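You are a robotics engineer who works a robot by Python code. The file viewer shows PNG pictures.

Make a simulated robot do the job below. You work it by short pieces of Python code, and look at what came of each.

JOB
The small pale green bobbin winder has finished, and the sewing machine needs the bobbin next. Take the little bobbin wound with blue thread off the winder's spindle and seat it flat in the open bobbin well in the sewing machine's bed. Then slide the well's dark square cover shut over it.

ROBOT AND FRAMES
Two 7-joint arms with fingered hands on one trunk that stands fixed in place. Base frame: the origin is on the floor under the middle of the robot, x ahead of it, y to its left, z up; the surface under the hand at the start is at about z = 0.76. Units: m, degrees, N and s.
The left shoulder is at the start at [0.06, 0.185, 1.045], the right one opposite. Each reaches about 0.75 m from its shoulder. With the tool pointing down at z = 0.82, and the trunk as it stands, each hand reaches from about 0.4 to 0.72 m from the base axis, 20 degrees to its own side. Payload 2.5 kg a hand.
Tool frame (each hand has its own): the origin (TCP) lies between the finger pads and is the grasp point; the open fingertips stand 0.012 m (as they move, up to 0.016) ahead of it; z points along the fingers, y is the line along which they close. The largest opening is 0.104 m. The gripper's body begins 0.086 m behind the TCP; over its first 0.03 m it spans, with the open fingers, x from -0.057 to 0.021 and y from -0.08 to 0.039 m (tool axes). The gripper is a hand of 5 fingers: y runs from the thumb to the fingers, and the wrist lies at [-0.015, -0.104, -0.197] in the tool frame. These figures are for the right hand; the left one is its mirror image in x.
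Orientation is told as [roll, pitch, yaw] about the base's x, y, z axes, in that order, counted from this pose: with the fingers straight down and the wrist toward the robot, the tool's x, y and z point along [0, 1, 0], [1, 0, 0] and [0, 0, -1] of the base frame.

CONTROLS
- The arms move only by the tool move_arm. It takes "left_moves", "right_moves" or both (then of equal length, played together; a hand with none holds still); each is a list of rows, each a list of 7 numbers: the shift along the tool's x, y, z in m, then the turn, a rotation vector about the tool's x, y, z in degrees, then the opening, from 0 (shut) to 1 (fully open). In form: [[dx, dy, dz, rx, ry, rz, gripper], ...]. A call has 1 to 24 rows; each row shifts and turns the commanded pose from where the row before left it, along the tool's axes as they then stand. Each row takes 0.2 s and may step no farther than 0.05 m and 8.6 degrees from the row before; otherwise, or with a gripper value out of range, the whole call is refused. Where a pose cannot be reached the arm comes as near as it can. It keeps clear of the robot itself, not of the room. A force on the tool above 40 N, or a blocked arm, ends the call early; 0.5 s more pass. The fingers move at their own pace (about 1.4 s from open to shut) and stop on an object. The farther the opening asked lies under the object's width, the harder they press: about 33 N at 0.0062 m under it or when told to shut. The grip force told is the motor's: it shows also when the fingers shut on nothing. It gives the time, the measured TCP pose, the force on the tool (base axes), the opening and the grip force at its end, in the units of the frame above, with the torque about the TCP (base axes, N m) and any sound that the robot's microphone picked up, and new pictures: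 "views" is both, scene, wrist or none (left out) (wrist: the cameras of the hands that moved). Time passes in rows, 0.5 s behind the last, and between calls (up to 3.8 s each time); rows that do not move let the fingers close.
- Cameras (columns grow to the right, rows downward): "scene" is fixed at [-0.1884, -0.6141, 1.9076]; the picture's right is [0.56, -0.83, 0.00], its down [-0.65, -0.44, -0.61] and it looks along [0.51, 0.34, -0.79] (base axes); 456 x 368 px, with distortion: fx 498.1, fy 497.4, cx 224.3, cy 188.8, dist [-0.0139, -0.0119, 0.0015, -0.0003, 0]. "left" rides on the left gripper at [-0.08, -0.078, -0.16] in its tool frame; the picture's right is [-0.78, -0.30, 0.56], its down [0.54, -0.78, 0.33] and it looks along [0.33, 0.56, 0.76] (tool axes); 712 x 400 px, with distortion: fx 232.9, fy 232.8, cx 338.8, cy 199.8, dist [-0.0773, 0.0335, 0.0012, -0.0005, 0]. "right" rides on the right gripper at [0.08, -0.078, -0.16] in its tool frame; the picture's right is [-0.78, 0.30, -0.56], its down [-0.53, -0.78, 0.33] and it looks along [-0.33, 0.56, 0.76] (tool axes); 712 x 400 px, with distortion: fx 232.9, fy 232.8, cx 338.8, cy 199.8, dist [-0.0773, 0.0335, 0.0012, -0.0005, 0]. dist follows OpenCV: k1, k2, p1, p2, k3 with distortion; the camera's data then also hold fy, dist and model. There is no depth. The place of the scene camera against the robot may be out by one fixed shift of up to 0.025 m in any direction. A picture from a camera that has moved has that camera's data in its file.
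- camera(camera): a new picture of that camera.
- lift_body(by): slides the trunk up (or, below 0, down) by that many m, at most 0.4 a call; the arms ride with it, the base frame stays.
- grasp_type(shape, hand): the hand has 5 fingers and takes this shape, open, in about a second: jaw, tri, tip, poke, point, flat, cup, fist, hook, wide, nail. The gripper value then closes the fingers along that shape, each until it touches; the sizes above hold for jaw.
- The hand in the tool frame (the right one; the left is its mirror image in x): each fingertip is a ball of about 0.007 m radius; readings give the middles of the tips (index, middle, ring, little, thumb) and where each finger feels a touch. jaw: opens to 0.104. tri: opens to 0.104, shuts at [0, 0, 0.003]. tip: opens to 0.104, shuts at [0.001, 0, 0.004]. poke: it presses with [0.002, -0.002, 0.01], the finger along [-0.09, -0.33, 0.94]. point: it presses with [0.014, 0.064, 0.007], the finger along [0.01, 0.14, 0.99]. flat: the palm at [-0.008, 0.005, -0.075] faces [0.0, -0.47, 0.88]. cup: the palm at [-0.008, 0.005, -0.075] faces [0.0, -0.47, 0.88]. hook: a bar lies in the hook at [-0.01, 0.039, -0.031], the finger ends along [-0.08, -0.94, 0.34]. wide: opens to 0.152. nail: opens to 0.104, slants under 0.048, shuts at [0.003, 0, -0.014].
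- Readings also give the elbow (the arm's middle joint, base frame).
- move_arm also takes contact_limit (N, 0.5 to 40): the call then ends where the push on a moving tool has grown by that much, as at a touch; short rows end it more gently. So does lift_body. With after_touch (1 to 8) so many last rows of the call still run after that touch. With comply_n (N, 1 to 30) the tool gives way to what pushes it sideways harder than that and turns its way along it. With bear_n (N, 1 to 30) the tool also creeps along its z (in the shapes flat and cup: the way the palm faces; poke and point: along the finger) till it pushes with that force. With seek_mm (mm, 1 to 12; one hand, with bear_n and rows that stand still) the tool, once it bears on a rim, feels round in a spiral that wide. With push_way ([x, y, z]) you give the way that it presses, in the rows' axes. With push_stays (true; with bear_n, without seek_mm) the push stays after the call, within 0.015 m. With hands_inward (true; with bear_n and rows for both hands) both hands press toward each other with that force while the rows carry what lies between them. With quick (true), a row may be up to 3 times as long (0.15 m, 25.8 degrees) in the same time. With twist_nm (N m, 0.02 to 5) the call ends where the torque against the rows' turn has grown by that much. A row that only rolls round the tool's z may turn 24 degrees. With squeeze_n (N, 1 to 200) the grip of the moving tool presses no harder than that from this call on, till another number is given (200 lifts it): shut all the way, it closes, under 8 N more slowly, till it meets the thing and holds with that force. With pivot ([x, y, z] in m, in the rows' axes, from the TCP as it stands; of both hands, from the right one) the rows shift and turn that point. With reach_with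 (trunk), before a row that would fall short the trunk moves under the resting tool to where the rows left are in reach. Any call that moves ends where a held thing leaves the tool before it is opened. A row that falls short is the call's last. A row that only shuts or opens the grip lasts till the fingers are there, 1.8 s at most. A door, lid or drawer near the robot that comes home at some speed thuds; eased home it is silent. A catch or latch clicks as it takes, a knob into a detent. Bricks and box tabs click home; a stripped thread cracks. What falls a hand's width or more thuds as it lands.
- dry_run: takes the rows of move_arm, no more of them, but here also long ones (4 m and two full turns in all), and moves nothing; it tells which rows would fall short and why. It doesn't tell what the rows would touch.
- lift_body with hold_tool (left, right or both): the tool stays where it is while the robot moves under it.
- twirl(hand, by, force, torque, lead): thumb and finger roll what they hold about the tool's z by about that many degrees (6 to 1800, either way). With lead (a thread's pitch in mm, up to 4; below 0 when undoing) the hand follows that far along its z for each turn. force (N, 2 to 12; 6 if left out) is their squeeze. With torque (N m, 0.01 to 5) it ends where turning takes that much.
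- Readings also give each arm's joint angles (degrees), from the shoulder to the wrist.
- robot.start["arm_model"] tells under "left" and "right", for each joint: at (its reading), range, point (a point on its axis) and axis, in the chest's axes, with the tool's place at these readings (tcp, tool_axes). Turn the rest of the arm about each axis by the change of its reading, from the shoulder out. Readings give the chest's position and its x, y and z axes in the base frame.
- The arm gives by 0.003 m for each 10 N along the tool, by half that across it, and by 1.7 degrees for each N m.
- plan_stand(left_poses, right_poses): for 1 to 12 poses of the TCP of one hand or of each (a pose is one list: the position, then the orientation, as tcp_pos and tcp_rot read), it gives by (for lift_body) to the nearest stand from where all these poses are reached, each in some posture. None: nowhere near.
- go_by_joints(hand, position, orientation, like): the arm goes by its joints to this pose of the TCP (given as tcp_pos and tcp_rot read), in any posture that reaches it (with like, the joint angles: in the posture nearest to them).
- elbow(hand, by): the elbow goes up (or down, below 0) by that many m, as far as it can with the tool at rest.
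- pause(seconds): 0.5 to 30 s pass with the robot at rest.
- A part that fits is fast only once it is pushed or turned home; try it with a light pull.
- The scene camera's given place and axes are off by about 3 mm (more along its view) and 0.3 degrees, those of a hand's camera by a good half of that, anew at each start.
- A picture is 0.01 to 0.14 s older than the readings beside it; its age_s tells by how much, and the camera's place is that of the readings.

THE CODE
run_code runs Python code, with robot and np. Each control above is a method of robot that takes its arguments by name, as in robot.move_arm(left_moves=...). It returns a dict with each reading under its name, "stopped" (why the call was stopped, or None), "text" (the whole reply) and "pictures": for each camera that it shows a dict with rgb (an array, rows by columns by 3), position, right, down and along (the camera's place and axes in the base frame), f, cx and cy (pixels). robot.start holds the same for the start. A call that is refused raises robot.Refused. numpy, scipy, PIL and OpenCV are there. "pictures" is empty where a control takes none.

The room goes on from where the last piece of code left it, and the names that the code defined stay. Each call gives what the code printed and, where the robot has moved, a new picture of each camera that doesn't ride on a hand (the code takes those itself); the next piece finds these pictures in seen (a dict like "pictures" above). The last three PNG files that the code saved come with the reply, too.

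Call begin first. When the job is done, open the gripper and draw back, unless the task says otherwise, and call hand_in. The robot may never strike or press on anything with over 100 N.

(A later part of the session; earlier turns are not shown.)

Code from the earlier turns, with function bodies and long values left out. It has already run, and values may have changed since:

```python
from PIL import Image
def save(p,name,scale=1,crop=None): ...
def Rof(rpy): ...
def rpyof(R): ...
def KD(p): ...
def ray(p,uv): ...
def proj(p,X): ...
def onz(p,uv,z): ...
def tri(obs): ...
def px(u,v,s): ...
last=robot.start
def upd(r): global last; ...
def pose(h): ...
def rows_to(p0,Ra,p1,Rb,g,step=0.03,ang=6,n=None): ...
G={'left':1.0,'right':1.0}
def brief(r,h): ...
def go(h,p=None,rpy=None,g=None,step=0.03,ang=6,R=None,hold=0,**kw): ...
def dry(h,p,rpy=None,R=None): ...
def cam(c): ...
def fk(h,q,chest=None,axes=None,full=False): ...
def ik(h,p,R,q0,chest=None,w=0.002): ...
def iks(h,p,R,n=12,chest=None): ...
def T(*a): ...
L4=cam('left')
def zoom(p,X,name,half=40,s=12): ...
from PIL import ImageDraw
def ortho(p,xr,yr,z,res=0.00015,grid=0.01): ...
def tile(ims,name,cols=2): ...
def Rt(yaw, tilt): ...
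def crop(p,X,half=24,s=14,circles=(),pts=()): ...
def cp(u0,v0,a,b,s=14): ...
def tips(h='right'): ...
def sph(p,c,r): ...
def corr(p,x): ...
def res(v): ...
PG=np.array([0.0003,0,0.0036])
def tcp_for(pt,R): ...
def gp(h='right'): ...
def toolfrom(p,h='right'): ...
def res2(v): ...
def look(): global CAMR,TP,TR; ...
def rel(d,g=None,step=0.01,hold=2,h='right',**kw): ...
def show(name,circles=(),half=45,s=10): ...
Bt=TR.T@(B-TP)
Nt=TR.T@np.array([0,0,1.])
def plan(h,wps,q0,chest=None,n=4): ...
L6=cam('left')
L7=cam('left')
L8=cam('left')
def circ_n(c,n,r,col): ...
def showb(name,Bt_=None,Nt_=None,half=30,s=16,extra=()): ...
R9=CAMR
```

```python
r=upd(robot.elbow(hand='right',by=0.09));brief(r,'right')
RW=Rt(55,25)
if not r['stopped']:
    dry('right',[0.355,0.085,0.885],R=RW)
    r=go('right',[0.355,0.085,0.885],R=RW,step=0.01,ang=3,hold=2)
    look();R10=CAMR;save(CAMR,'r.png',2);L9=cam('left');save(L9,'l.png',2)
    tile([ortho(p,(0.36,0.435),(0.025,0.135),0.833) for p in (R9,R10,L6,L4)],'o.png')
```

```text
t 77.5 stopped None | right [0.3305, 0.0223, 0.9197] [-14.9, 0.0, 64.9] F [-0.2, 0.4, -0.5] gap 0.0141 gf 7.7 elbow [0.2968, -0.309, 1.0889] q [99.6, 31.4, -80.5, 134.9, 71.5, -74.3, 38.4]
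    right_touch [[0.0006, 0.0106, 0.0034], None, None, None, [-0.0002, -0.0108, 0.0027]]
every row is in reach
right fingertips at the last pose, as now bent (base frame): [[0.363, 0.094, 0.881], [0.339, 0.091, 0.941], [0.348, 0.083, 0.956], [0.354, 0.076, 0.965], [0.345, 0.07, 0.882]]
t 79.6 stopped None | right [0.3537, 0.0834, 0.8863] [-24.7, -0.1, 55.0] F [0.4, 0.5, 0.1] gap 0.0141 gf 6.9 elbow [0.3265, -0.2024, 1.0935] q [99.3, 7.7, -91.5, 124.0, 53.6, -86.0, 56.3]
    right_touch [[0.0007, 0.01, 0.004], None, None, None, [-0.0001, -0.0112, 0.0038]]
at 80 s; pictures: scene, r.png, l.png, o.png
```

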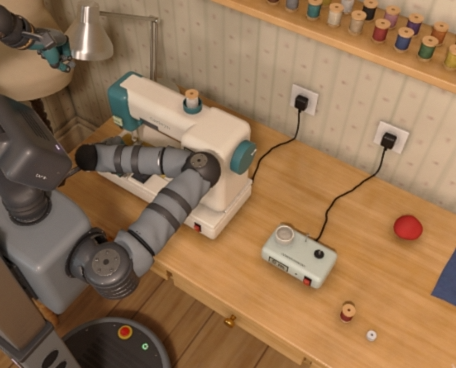

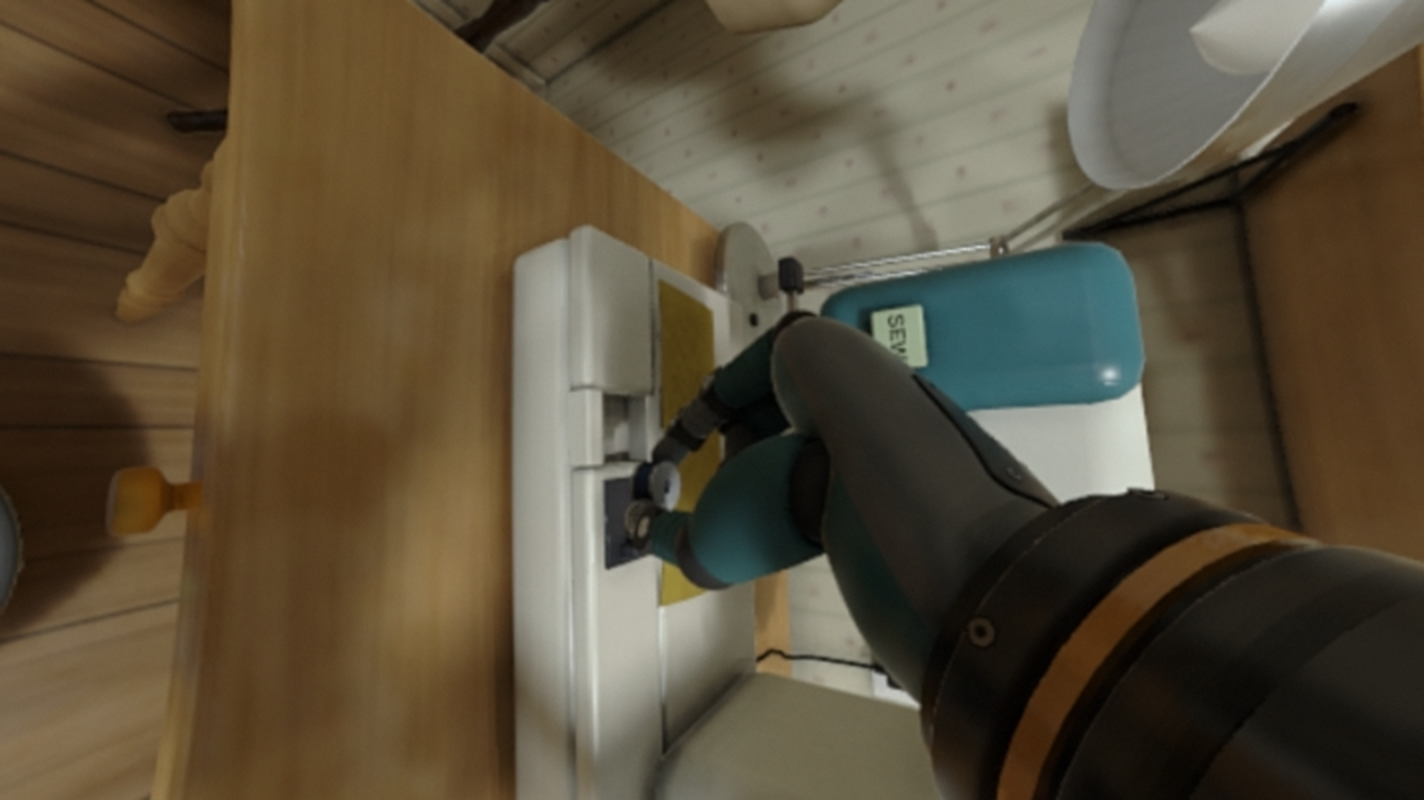

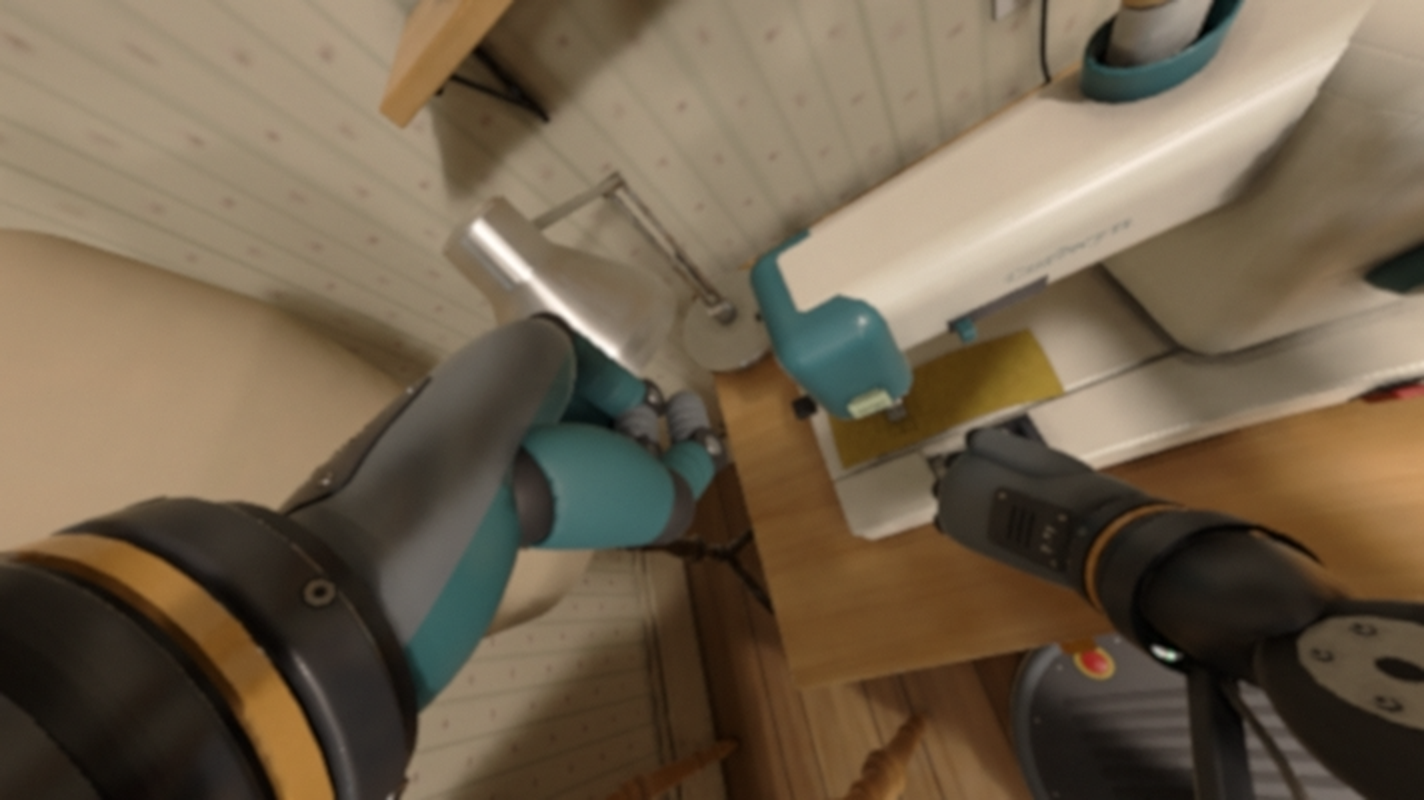

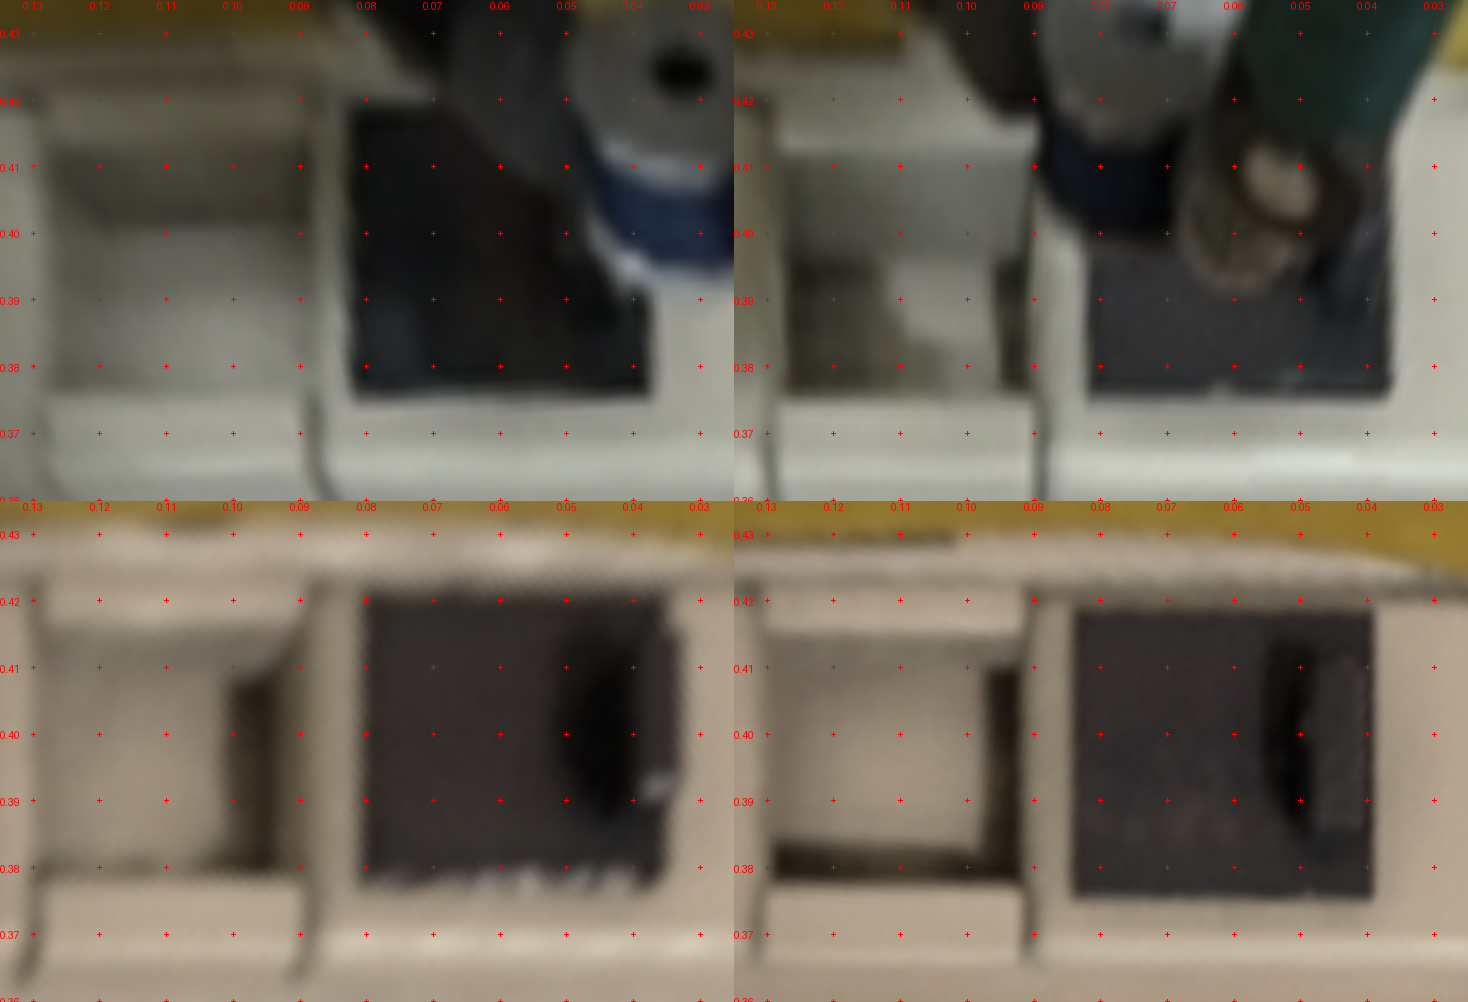

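```python
for uv,z in (((968,440),0.975),((985,428),0.98),((1005,428),0.99),((940,480),0.97),((935,520),0.955)):
    print(onz(L9,px(*uv,2),z), onz(L9,px(*uv,2),z)+np.array([0.3965,0.109,0.848])-TP)
print(TP)
W=np.array([0.3965,0.109,0.832])
g0=look()
r=rel(np.array([0.375,0.109,0.856])-g0,step=0.006,contact_limit=3)
g0=look();print(g0);R11=CAMR
L10=cam('left');save(L10,'l.png',4,(380,130,620,300))
def sq(z,c=W,hw=0.019): return [np.array([c[0]+a*hw,c[1]+b*hw,z]) for a in(-1,1) for b in(-1,1)]
showb('o1.png',half=45,s=11,extra=[(x,'cyan') for x in sq(W[2])])
```

```text
[0.376  0.0993 0.975 ] [0.4181 0.1252 0.9382]
[0.3779 0.0878 0.98  ] [0.4199 0.1137 0.9432]
[0.3708 0.0794 0.99  ] [0.4129 0.1054 0.9532]
[0.3595 0.1249 0.97  ] [0.4016 0.1509 0.9332]
[0.3393 0.1388 0.955 ] [0.3814 0.1647 0.9182]
[0.3544 0.0831 0.8848]
t 81.8 stopped None | right [0.3726, 0.1112, 0.8596] [-24.6, -0.2, 55.0] F [1.0, 0.1, 0.5] gap 0.0141 gf 6.5 elbow [0.3269, -0.1781, 1.0733] q [95.9, 3.3, -95.0, 115.6, 49.2, -82.2, 54.4]
    right_touch [[0.0006, 0.0099, 0.004], None, None, None, [0.0003, -0.011, 0.0035]]
[0.3757 0.1089 0.8551]
at 82 s; pictures: scene, l.png, o1.png
```

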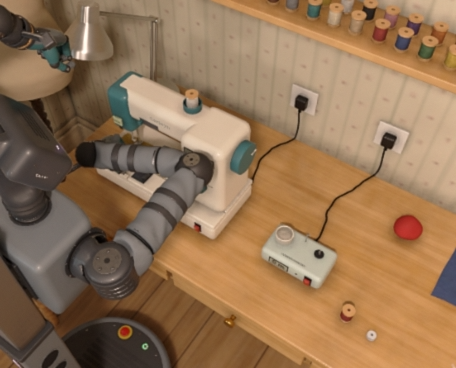

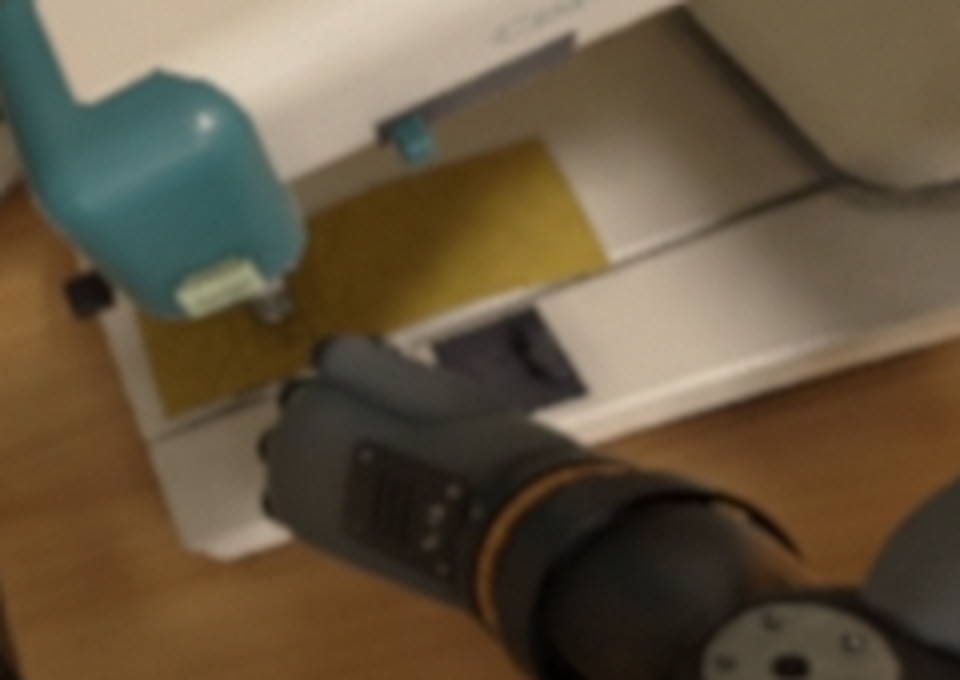

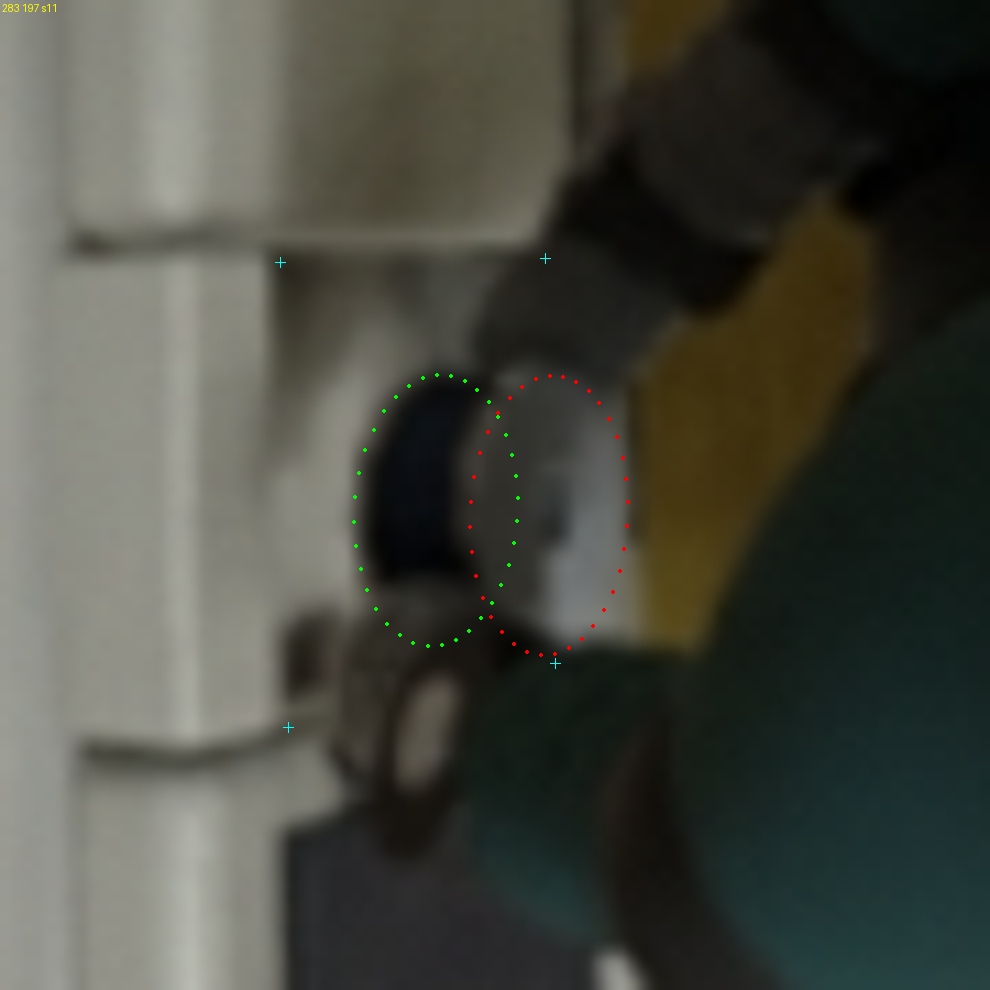

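```python
W=np.array([0.396,0.1097,0.8315])
RW=Rt(47,25)
def goc(pt,R,step=0.004,ang=2,hold=2,**kw):
    # move so that the grasp point reaches pt, starting from the camera-derived pose
    look()
    rows=rows_to(TP,TR,tcp_for(pt,R),R,G['right'],step,ang)+[[0,0,0,0,0,0,G['right']]]*hold
    r=upd(robot.move_arm(right_moves=rows,**kw));brief(r,'right');print('   gp',look(),rpyof(TR));return r
r=goc([0.386,0.110,0.848],RW,contact_limit=3)
L10=cam('left');save(L10,'l0.png',4,(380,130,620,300))
r=goc([0.3965,0.110,0.846],RW,contact_limit=2)
L10=cam('left');save(L10,'l.png',4,(380,130,620,300))
showb('o1.png',half=45,s=11,extra=[(x,'cyan') for x in sq(W[2],W)])
```

```text
t 83.4 stopped None | right [0.3845, 0.112, 0.8526] [-25.1, 0.1, 47.1] F [0.4, 0.0, 0.2] gap 0.0141 gf 7.5 elbow [0.3309, -0.1644, 1.0703] q [94.8, -0.5, -95.8, 110.5, 48.6, -86.8, 59.1]
    right_touch [[0.0011, 0.0109, 0.0039], None, None, None, [-0.0001, -0.0111, 0.0029]]
   gp [0.3863 0.1108 0.8484] [-25.1147   0.0933  47.3117]
t 84.6 stopped None | right [0.3927, 0.1105, 0.8519] [-25.1, 0.1, 46.7] F [0.1, 0.6, 0.4] gap 0.0141 gf 7.2 elbow [0.3304, -0.1652, 1.0685] q [94.6, 0.1, -96.0, 109.0, 48.5, -85.7, 58.0]
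    right_touch [[0.0014, 0.0104, 0.0033], None, None, None, [-0.0004, -0.0107, 0.0032]]
   gp [0.3934 0.1086 0.8476] [-25.0815   0.107   46.6335]
at 85 s; pictures: scene, l0.png, l.png, o1.png
```

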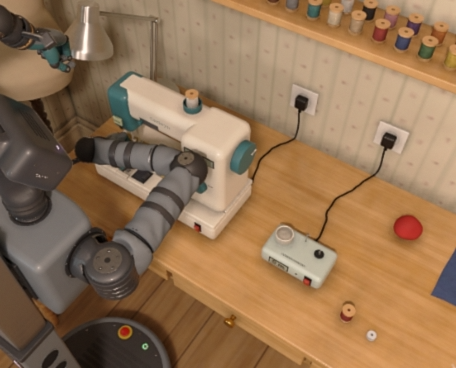

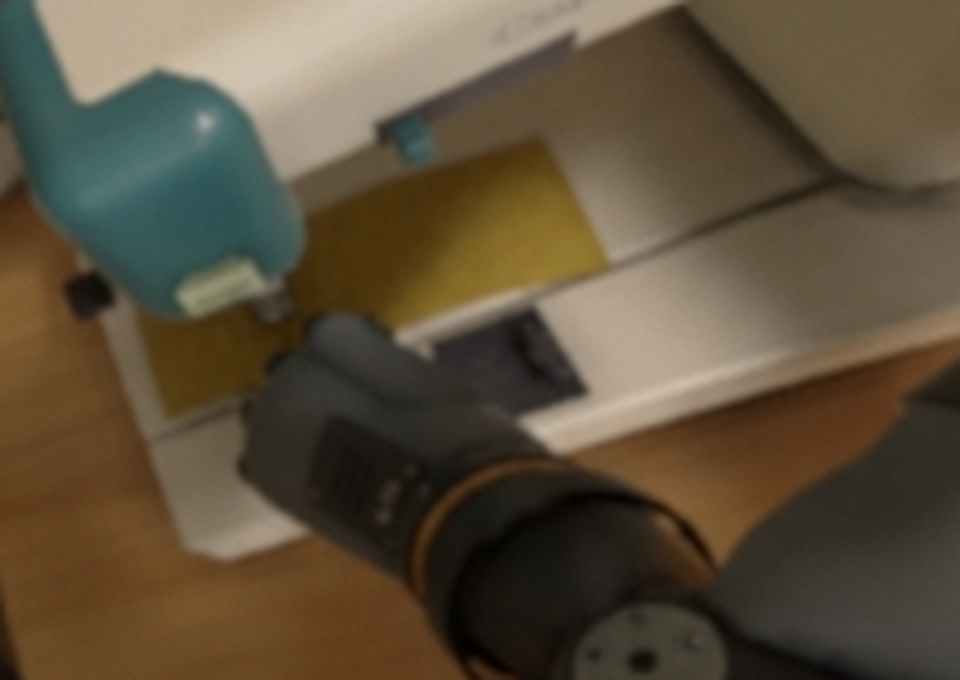

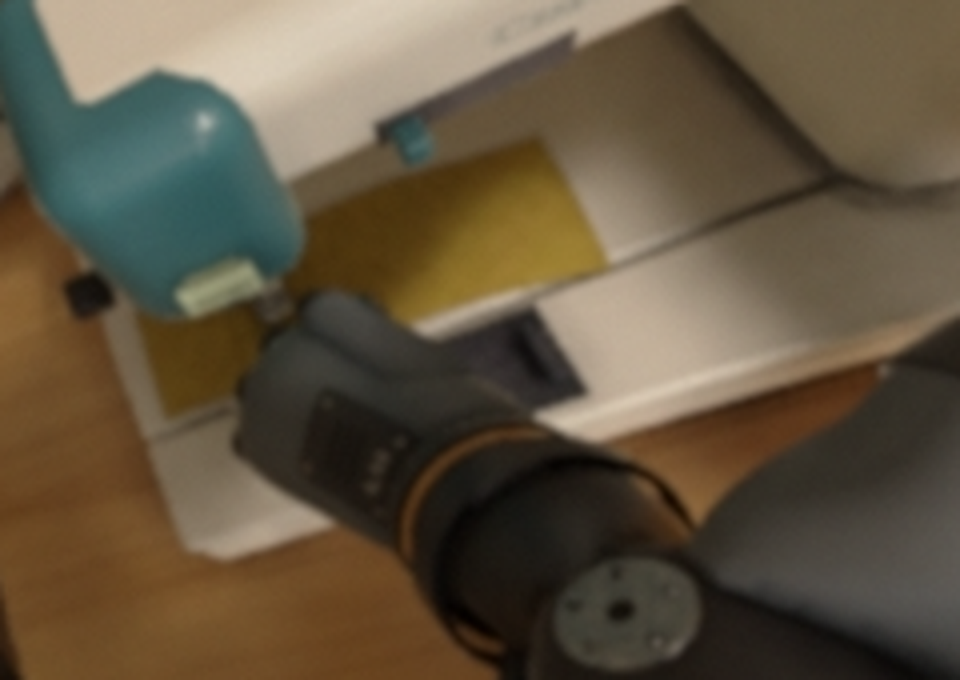

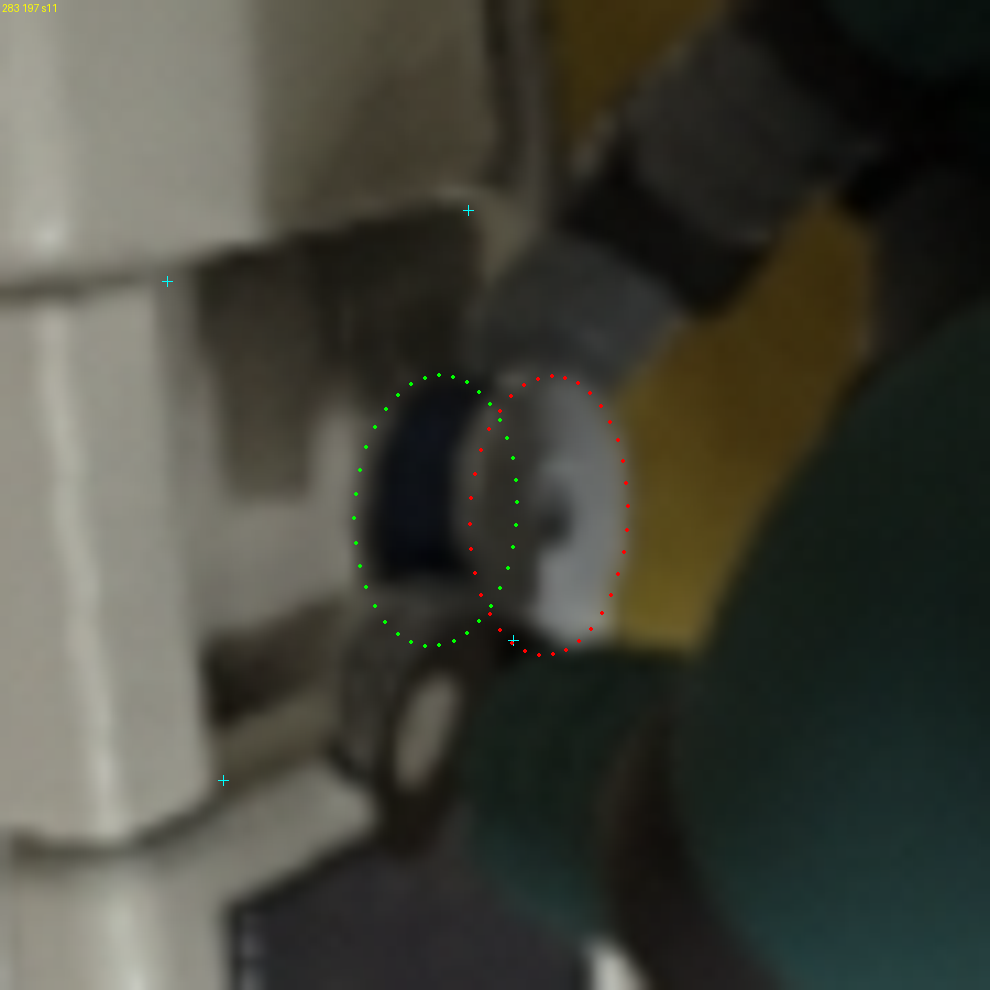

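```python
r=goc([0.3963,0.1102,0.844],RW,contact_limit=2,step=0.002)
g0=look()
r=rel([0.3963-g0[0],0.1102-g0[1],-0.005],step=0.001,contact_limit=1.5,hold=0);print(look())
if not r['stopped']:
    r=rel([0,0,-0.016],step=0.001,contact_limit=1.5,hold=0);print(look())
for t in r['right_touch']:
    if t is not None: print(TP+TR@np.array(t))
showb('o1.png',half=45,s=11,extra=[(x,'cyan') for x in sq(W[2],W)])
```

```text
t 85.8 stopped None | right [0.3977, 0.1135, 0.8489] [-25.1, 0.1, 46.7] F [0.6, 1.0, 0.3] gap 0.0141 gf 6.8 elbow [0.328, -0.1612, 1.0716] q [95.9, -0.5, -97.0, 107.7, 49.4, -84.0, 58.2]
    right_touch [[0.0011, 0.0097, 0.0043], None, None, None, [-0.0002, -0.0104, 0.0028]]
   gp [0.3987 0.112  0.8437] [-25.1798   0.1085  46.8111]
t 87.5 stopped None | right [0.3945, 0.1096, 0.8416] [-25.1, 0.1, 46.7] F [0.2, 0.1, 0.3] gap 0.0141 gf 6.4 elbow [0.3295, -0.1637, 1.0672] q [95.3, 0.0, -97.7, 108.7, 48.5, -84.2, 59.0]
    right_touch [[0.0012, 0.0104, 0.004], None, None, None, [-0.0002, -0.0107, 0.0037]]
[0.3967 0.1082 0.8381]
t 89.9 stopped stopped in row 9 (right hand): the force on the tool changed by as much as was asked; the commanded pose now lies on the row's line, as far along as the tool got | right [0.3944, 0.1115, 0.8368] [-25.1, 0.2, 46.7] F [-0.1, 0.5, 0.1] gap 0.0143 gf 7.2 elbow [0.3291, -0.1655, 1.0671] q [94.5, -0.4, -98.4, 108.3, 47.6, -83.9, 59.3]
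    right_touch [[0.001, 0.0099, 0.004], None, None, None, [0.0004, -0.0111, 0.0027]]
[0.3969 0.1095 0.8316]
[0.4033 0.117  0.8309]
[0.3889 0.1017 0.8324]
at 90 s; pictures: scene, o1.png
```

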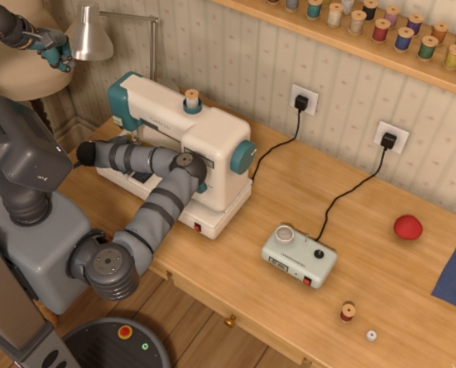

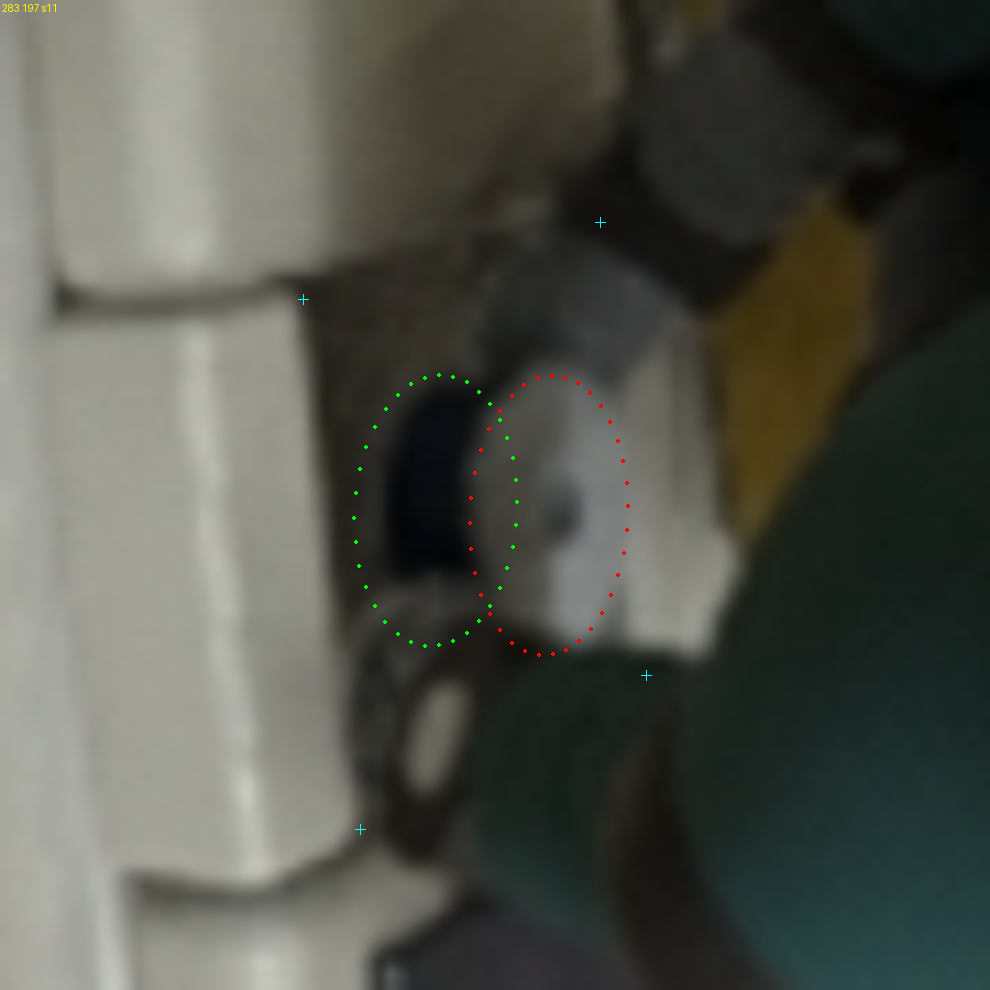

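```python
r=rel([0.0004,0.0003,0],g=0.19,hold=3);print(look(),r['right_fingertips'])
showb('o1.png',half=45,s=11,extra=[(x,'cyan') for x in sq(W[2],W)])
r=rel([0,0,0],g=0.235,hold=4);print(look(),r['right_fingertips'])
showb('o2.png',half=45,s=11,extra=[(x,'cyan') for x in sq(W[2],W)])
```

```text
t 91.6 stopped None | right [0.3949, 0.1114, 0.837] [-25.1, 0.0, 46.5] F [2.1, 0.4, 2.3] gap 0.0222 gf 0.9 elbow [0.3291, -0.1655, 1.0671] q [94.5, -0.3, -98.4, 108.3, 47.5, -83.9, 59.3]
    right_touch [[0.0052, 0.0203, 0.0029], None, None, None, [-0.0021, -0.0192, 0.0049]]
[0.3973 0.1094 0.8318] [[0.0006, 0.0153, 0.0044], [-0.008, -0.0023, -0.0576], [-0.0255, -0.0039, -0.0656], [-0.0363, -0.0067, -0.071], [0.0, -0.0168, 0.0022]]
t 93.1 stopped None | right [0.3946, 0.1113, 0.8369] [-25.1, 0.0, 46.5] F [1.3, -0.6, 3.1] gap 0.0248 gf 0.0 elbow [0.3291, -0.1655, 1.0671] q [94.5, -0.3, -98.4, 108.4, 47.5, -83.9, 59.3]
    right_touch [[0.0053, 0.0202, 0.0025], None, None, None, [-0.0009, -0.0191, 0.0053]]
[0.397  0.1093 0.8321] [[0.0003, 0.0153, 0.0039], [-0.008, -0.0023, -0.0576], [-0.0255, -0.0039, -0.0656], [-0.0374, -0.0065, -0.0698], [0.0, -0.0168, 0.0022]]
at 93 s; pictures: scene, o1.png, o2.png
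```

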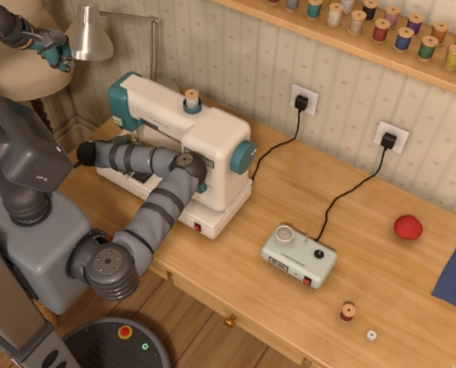

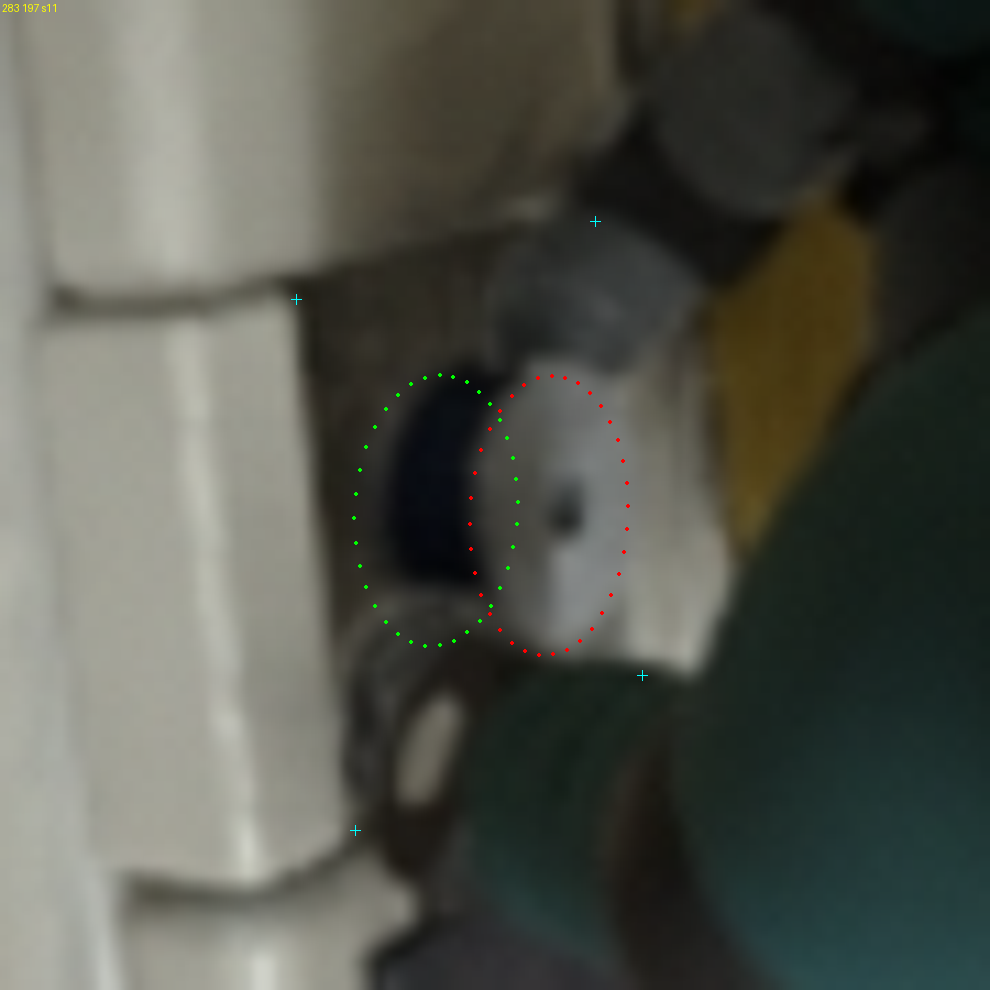

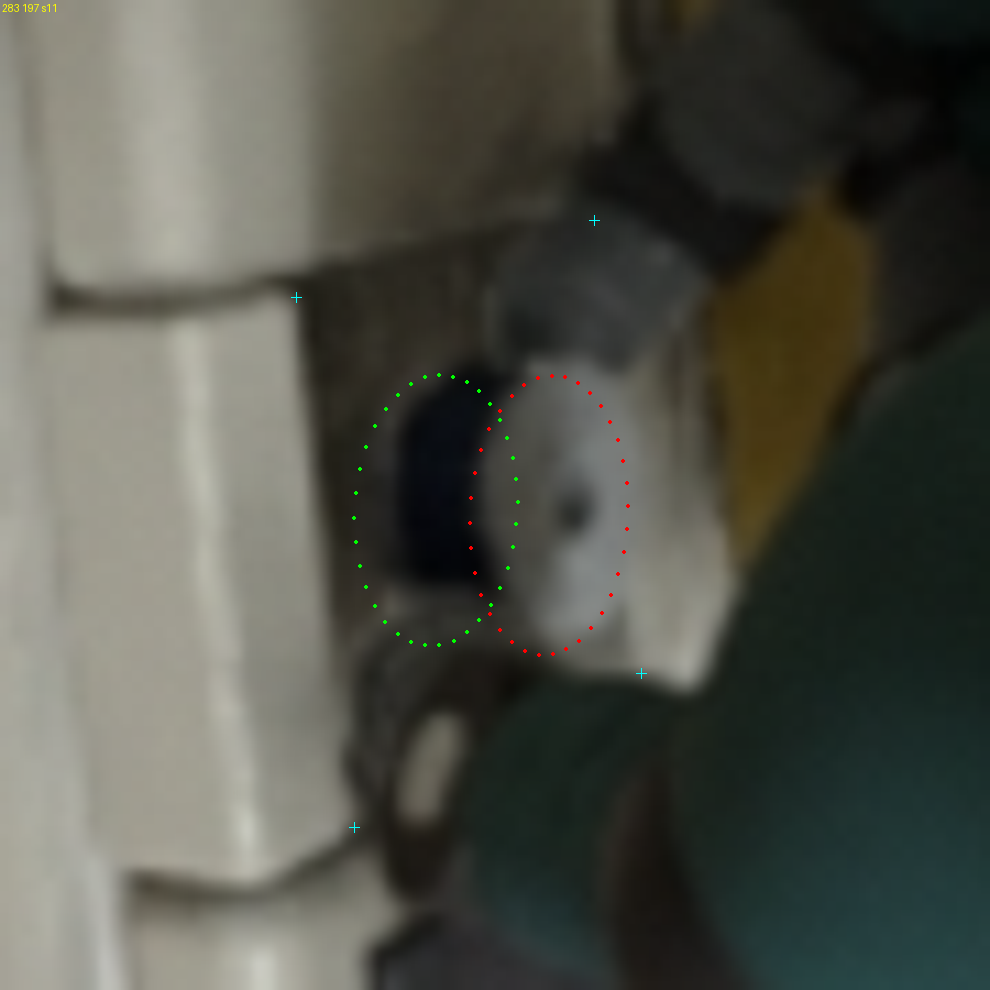

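```python
ims=[]
for k in range(4):
    r=rel([0,0,0.0015],step=0.0005,hold=2);print(look(),r['right_fingertips'][0],r['right_fingertips'][4])
    showb('tmp.png',half=35,s=9,extra=[(x,'cyan') for x in sq(W[2],W)]);ims.append(Image.open('tmp.png').copy())
import os;os.remove('tmp.png')
tile(ims,'o.png')
```

```text
t 94.9 stopped None | right [0.3949, 0.1098, 0.8383] [-25.1, 0.0, 46.8] F [1.8, 1.2, 1.2] gap 0.0236 gf 0.1 elbow [0.3291, -0.1655, 1.0671] q [94.6, -0.2, -98.1, 108.6, 47.7, -84.0, 59.2]
    right_touch [[-0.0013, 0.0214, 0.0074], None, None, None, [0.0001, -0.0227, 0.0065]]
[0.3978 0.1102 0.8344] [-0.0004, 0.0176, 0.0041] [-0.0004, -0.0181, 0.0017]
t 96.4 stopped None | right [0.3953, 0.1111, 0.8401] [-25.1, 0.1, 46.7] F [0.3, 0.8, 0.7] gap 0.0238 gf 3.8 elbow [0.3286, -0.1653, 1.0644] q [94.8, -0.3, -97.9, 108.2, 48.0, -84.0, 58.9]
    right_touch [None, None, None, None, [-0.0026, -0.0218, 0.0102]]
[0.3972 0.1113 0.8357] [0.0014, 0.0169, 0.0033] [0.0002, -0.0195, 0.0019]
t 97.2 stopped stopped in row 2 (right hand): the held thing left the tool; the commanded pose is now the measured one | right [0.3958, 0.1103, 0.8399] [-25.1, 0.1, 46.7] F [0.8, 1.0, 1.6] gap 0.0247 gf 0.1 elbow [0.3286, -0.1653, 1.0644] q [94.8, -0.2, -97.8, 108.4, 48.0, -84.0, 58.8]
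    right_touch [[-0.0047, 0.0183, 0.0112], None, None, None, [-0.0039, -0.0207, 0.0112]]
[0.3976 0.1099 0.8358] [-0.0012, 0.0183, 0.0036] [0.0, -0.0191, 0.0028]
t 98.5 stopped None | right [0.3953, 0.1111, 0.843] [-25.1, 0.1, 46.6] F [-2.0, 0.8, 1.3] gap 0.0249 gf 0.0 elbow [0.3305, -0.161, 1.0681] q [94.9, -0.1, -97.7, 108.4, 48.2, -84.1, 58.8]
    right_touch [[-0.0033, 0.0198, 0.0116], None, None, None, [-0.0024, -0.0235, 0.0124]]
[0.3974 0.1089 0.8376] [0.0, 0.019, 0.0046] [0.0004, -0.0202, 0.0028]
at 99 s; pictures: scene, o.png
```

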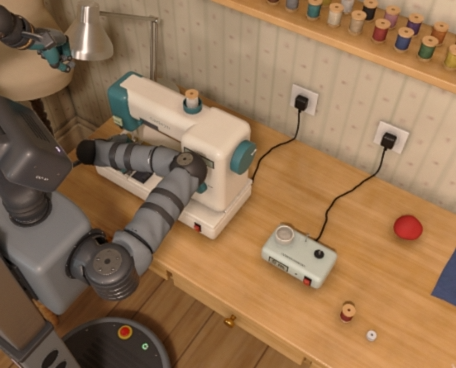

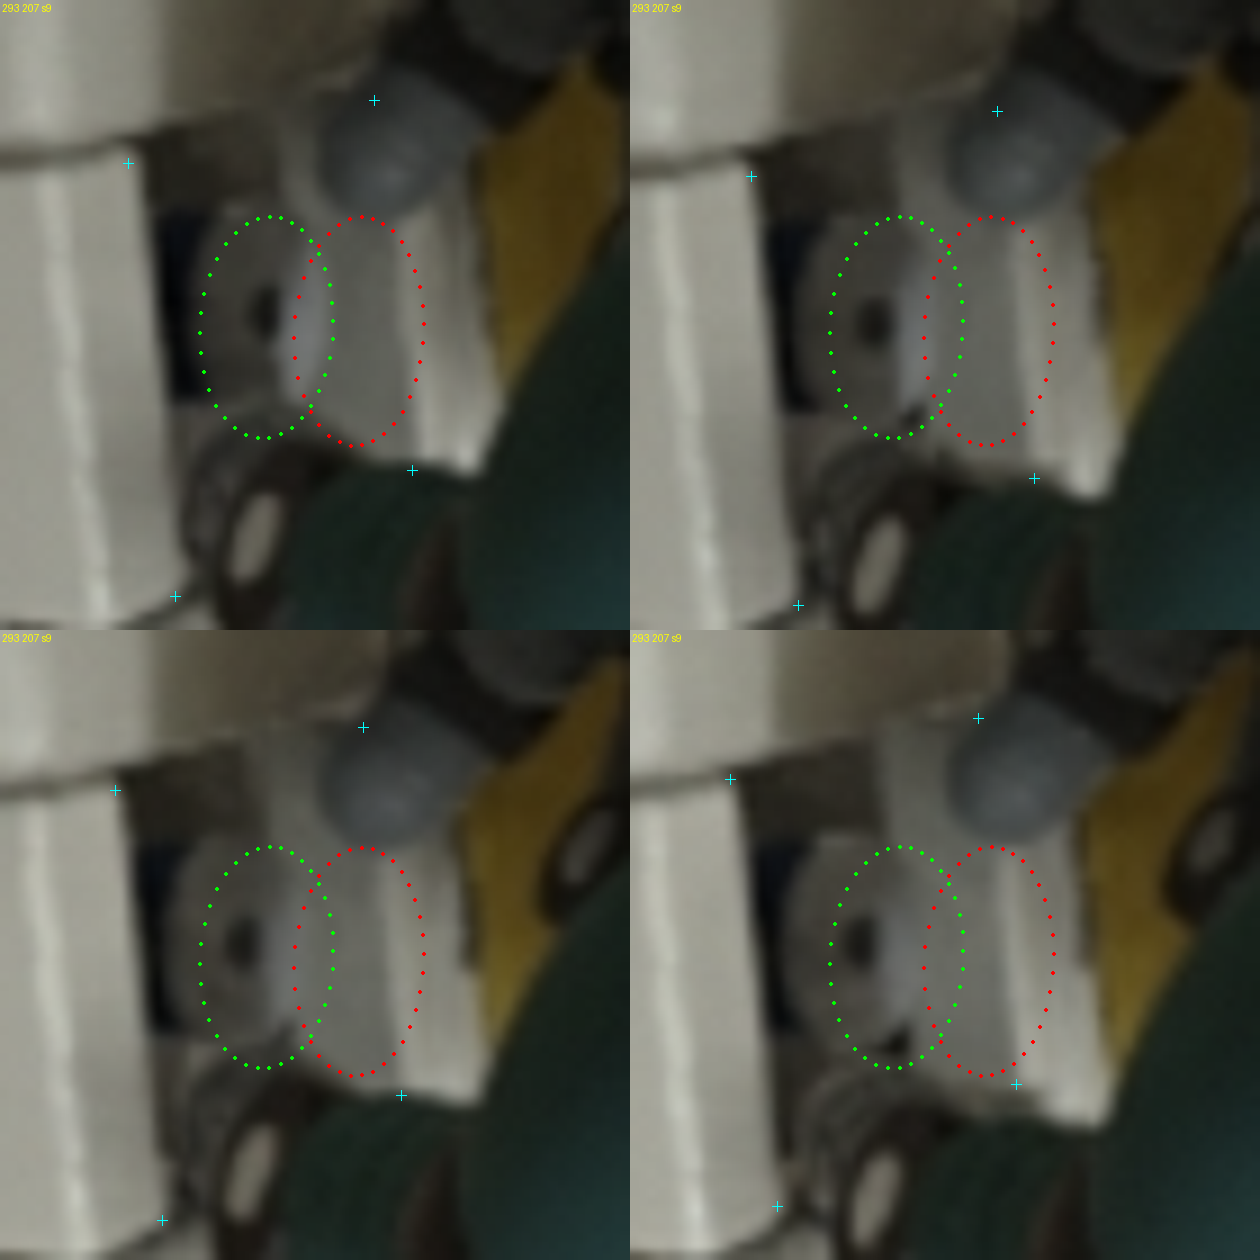

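```python
r=rel([0,0,0.010],step=0.002,hold=0,contact_limit=5)
r=goc([0.375,0.06,0.868],Rt(70,20),step=0.008,ang=3,contact_limit=5)
R12=CAMR;L11=cam('left')
Bw=onz(R12,proj(R12,np.array([0.396,0.11,0.83]))[0],0.83)
tile([crop(R12,W,half=35,s=9,circles=[(np.array([0.396,0.110,0.8302]),0.0105,'red')]),crop(L11,W,half=21,s=15),ortho(R12,(0.36,0.435),(0.025,0.135),0.8315),ortho(L11,(0.36,0.435),(0.025,0.135),0.8315)],'o.png')
save(R12,'r.png',2)
```

```text
t 100.1 stopped None | right [0.3953, 0.1098, 0.8508] [-25.1, 0.1, 46.6] F [-0.5, 0.2, 0.1] gap 0.0221 gf 0.0 elbow [0.3277, -0.1634, 1.0715] q [95.8, 0.2, -96.4, 108.6, 49.6, -84.8, 58.0]
t 103.1 stopped None | right [0.3732, 0.0618, 0.8712] [-20.2, -0.1, 69.7] F [0.5, 0.3, -0.9] gap 0.0221 gf 0.1 elbow [0.3141, -0.2736, 1.0728] q [96.5, 23.1, -92.1, 124.9, 57.6, -66.1, 34.3]
   gp [0.3754 0.0608 0.8668] [-20.3173  -0.1414  69.7314]
at 103 s; pictures: scene, o.png, r.png
```

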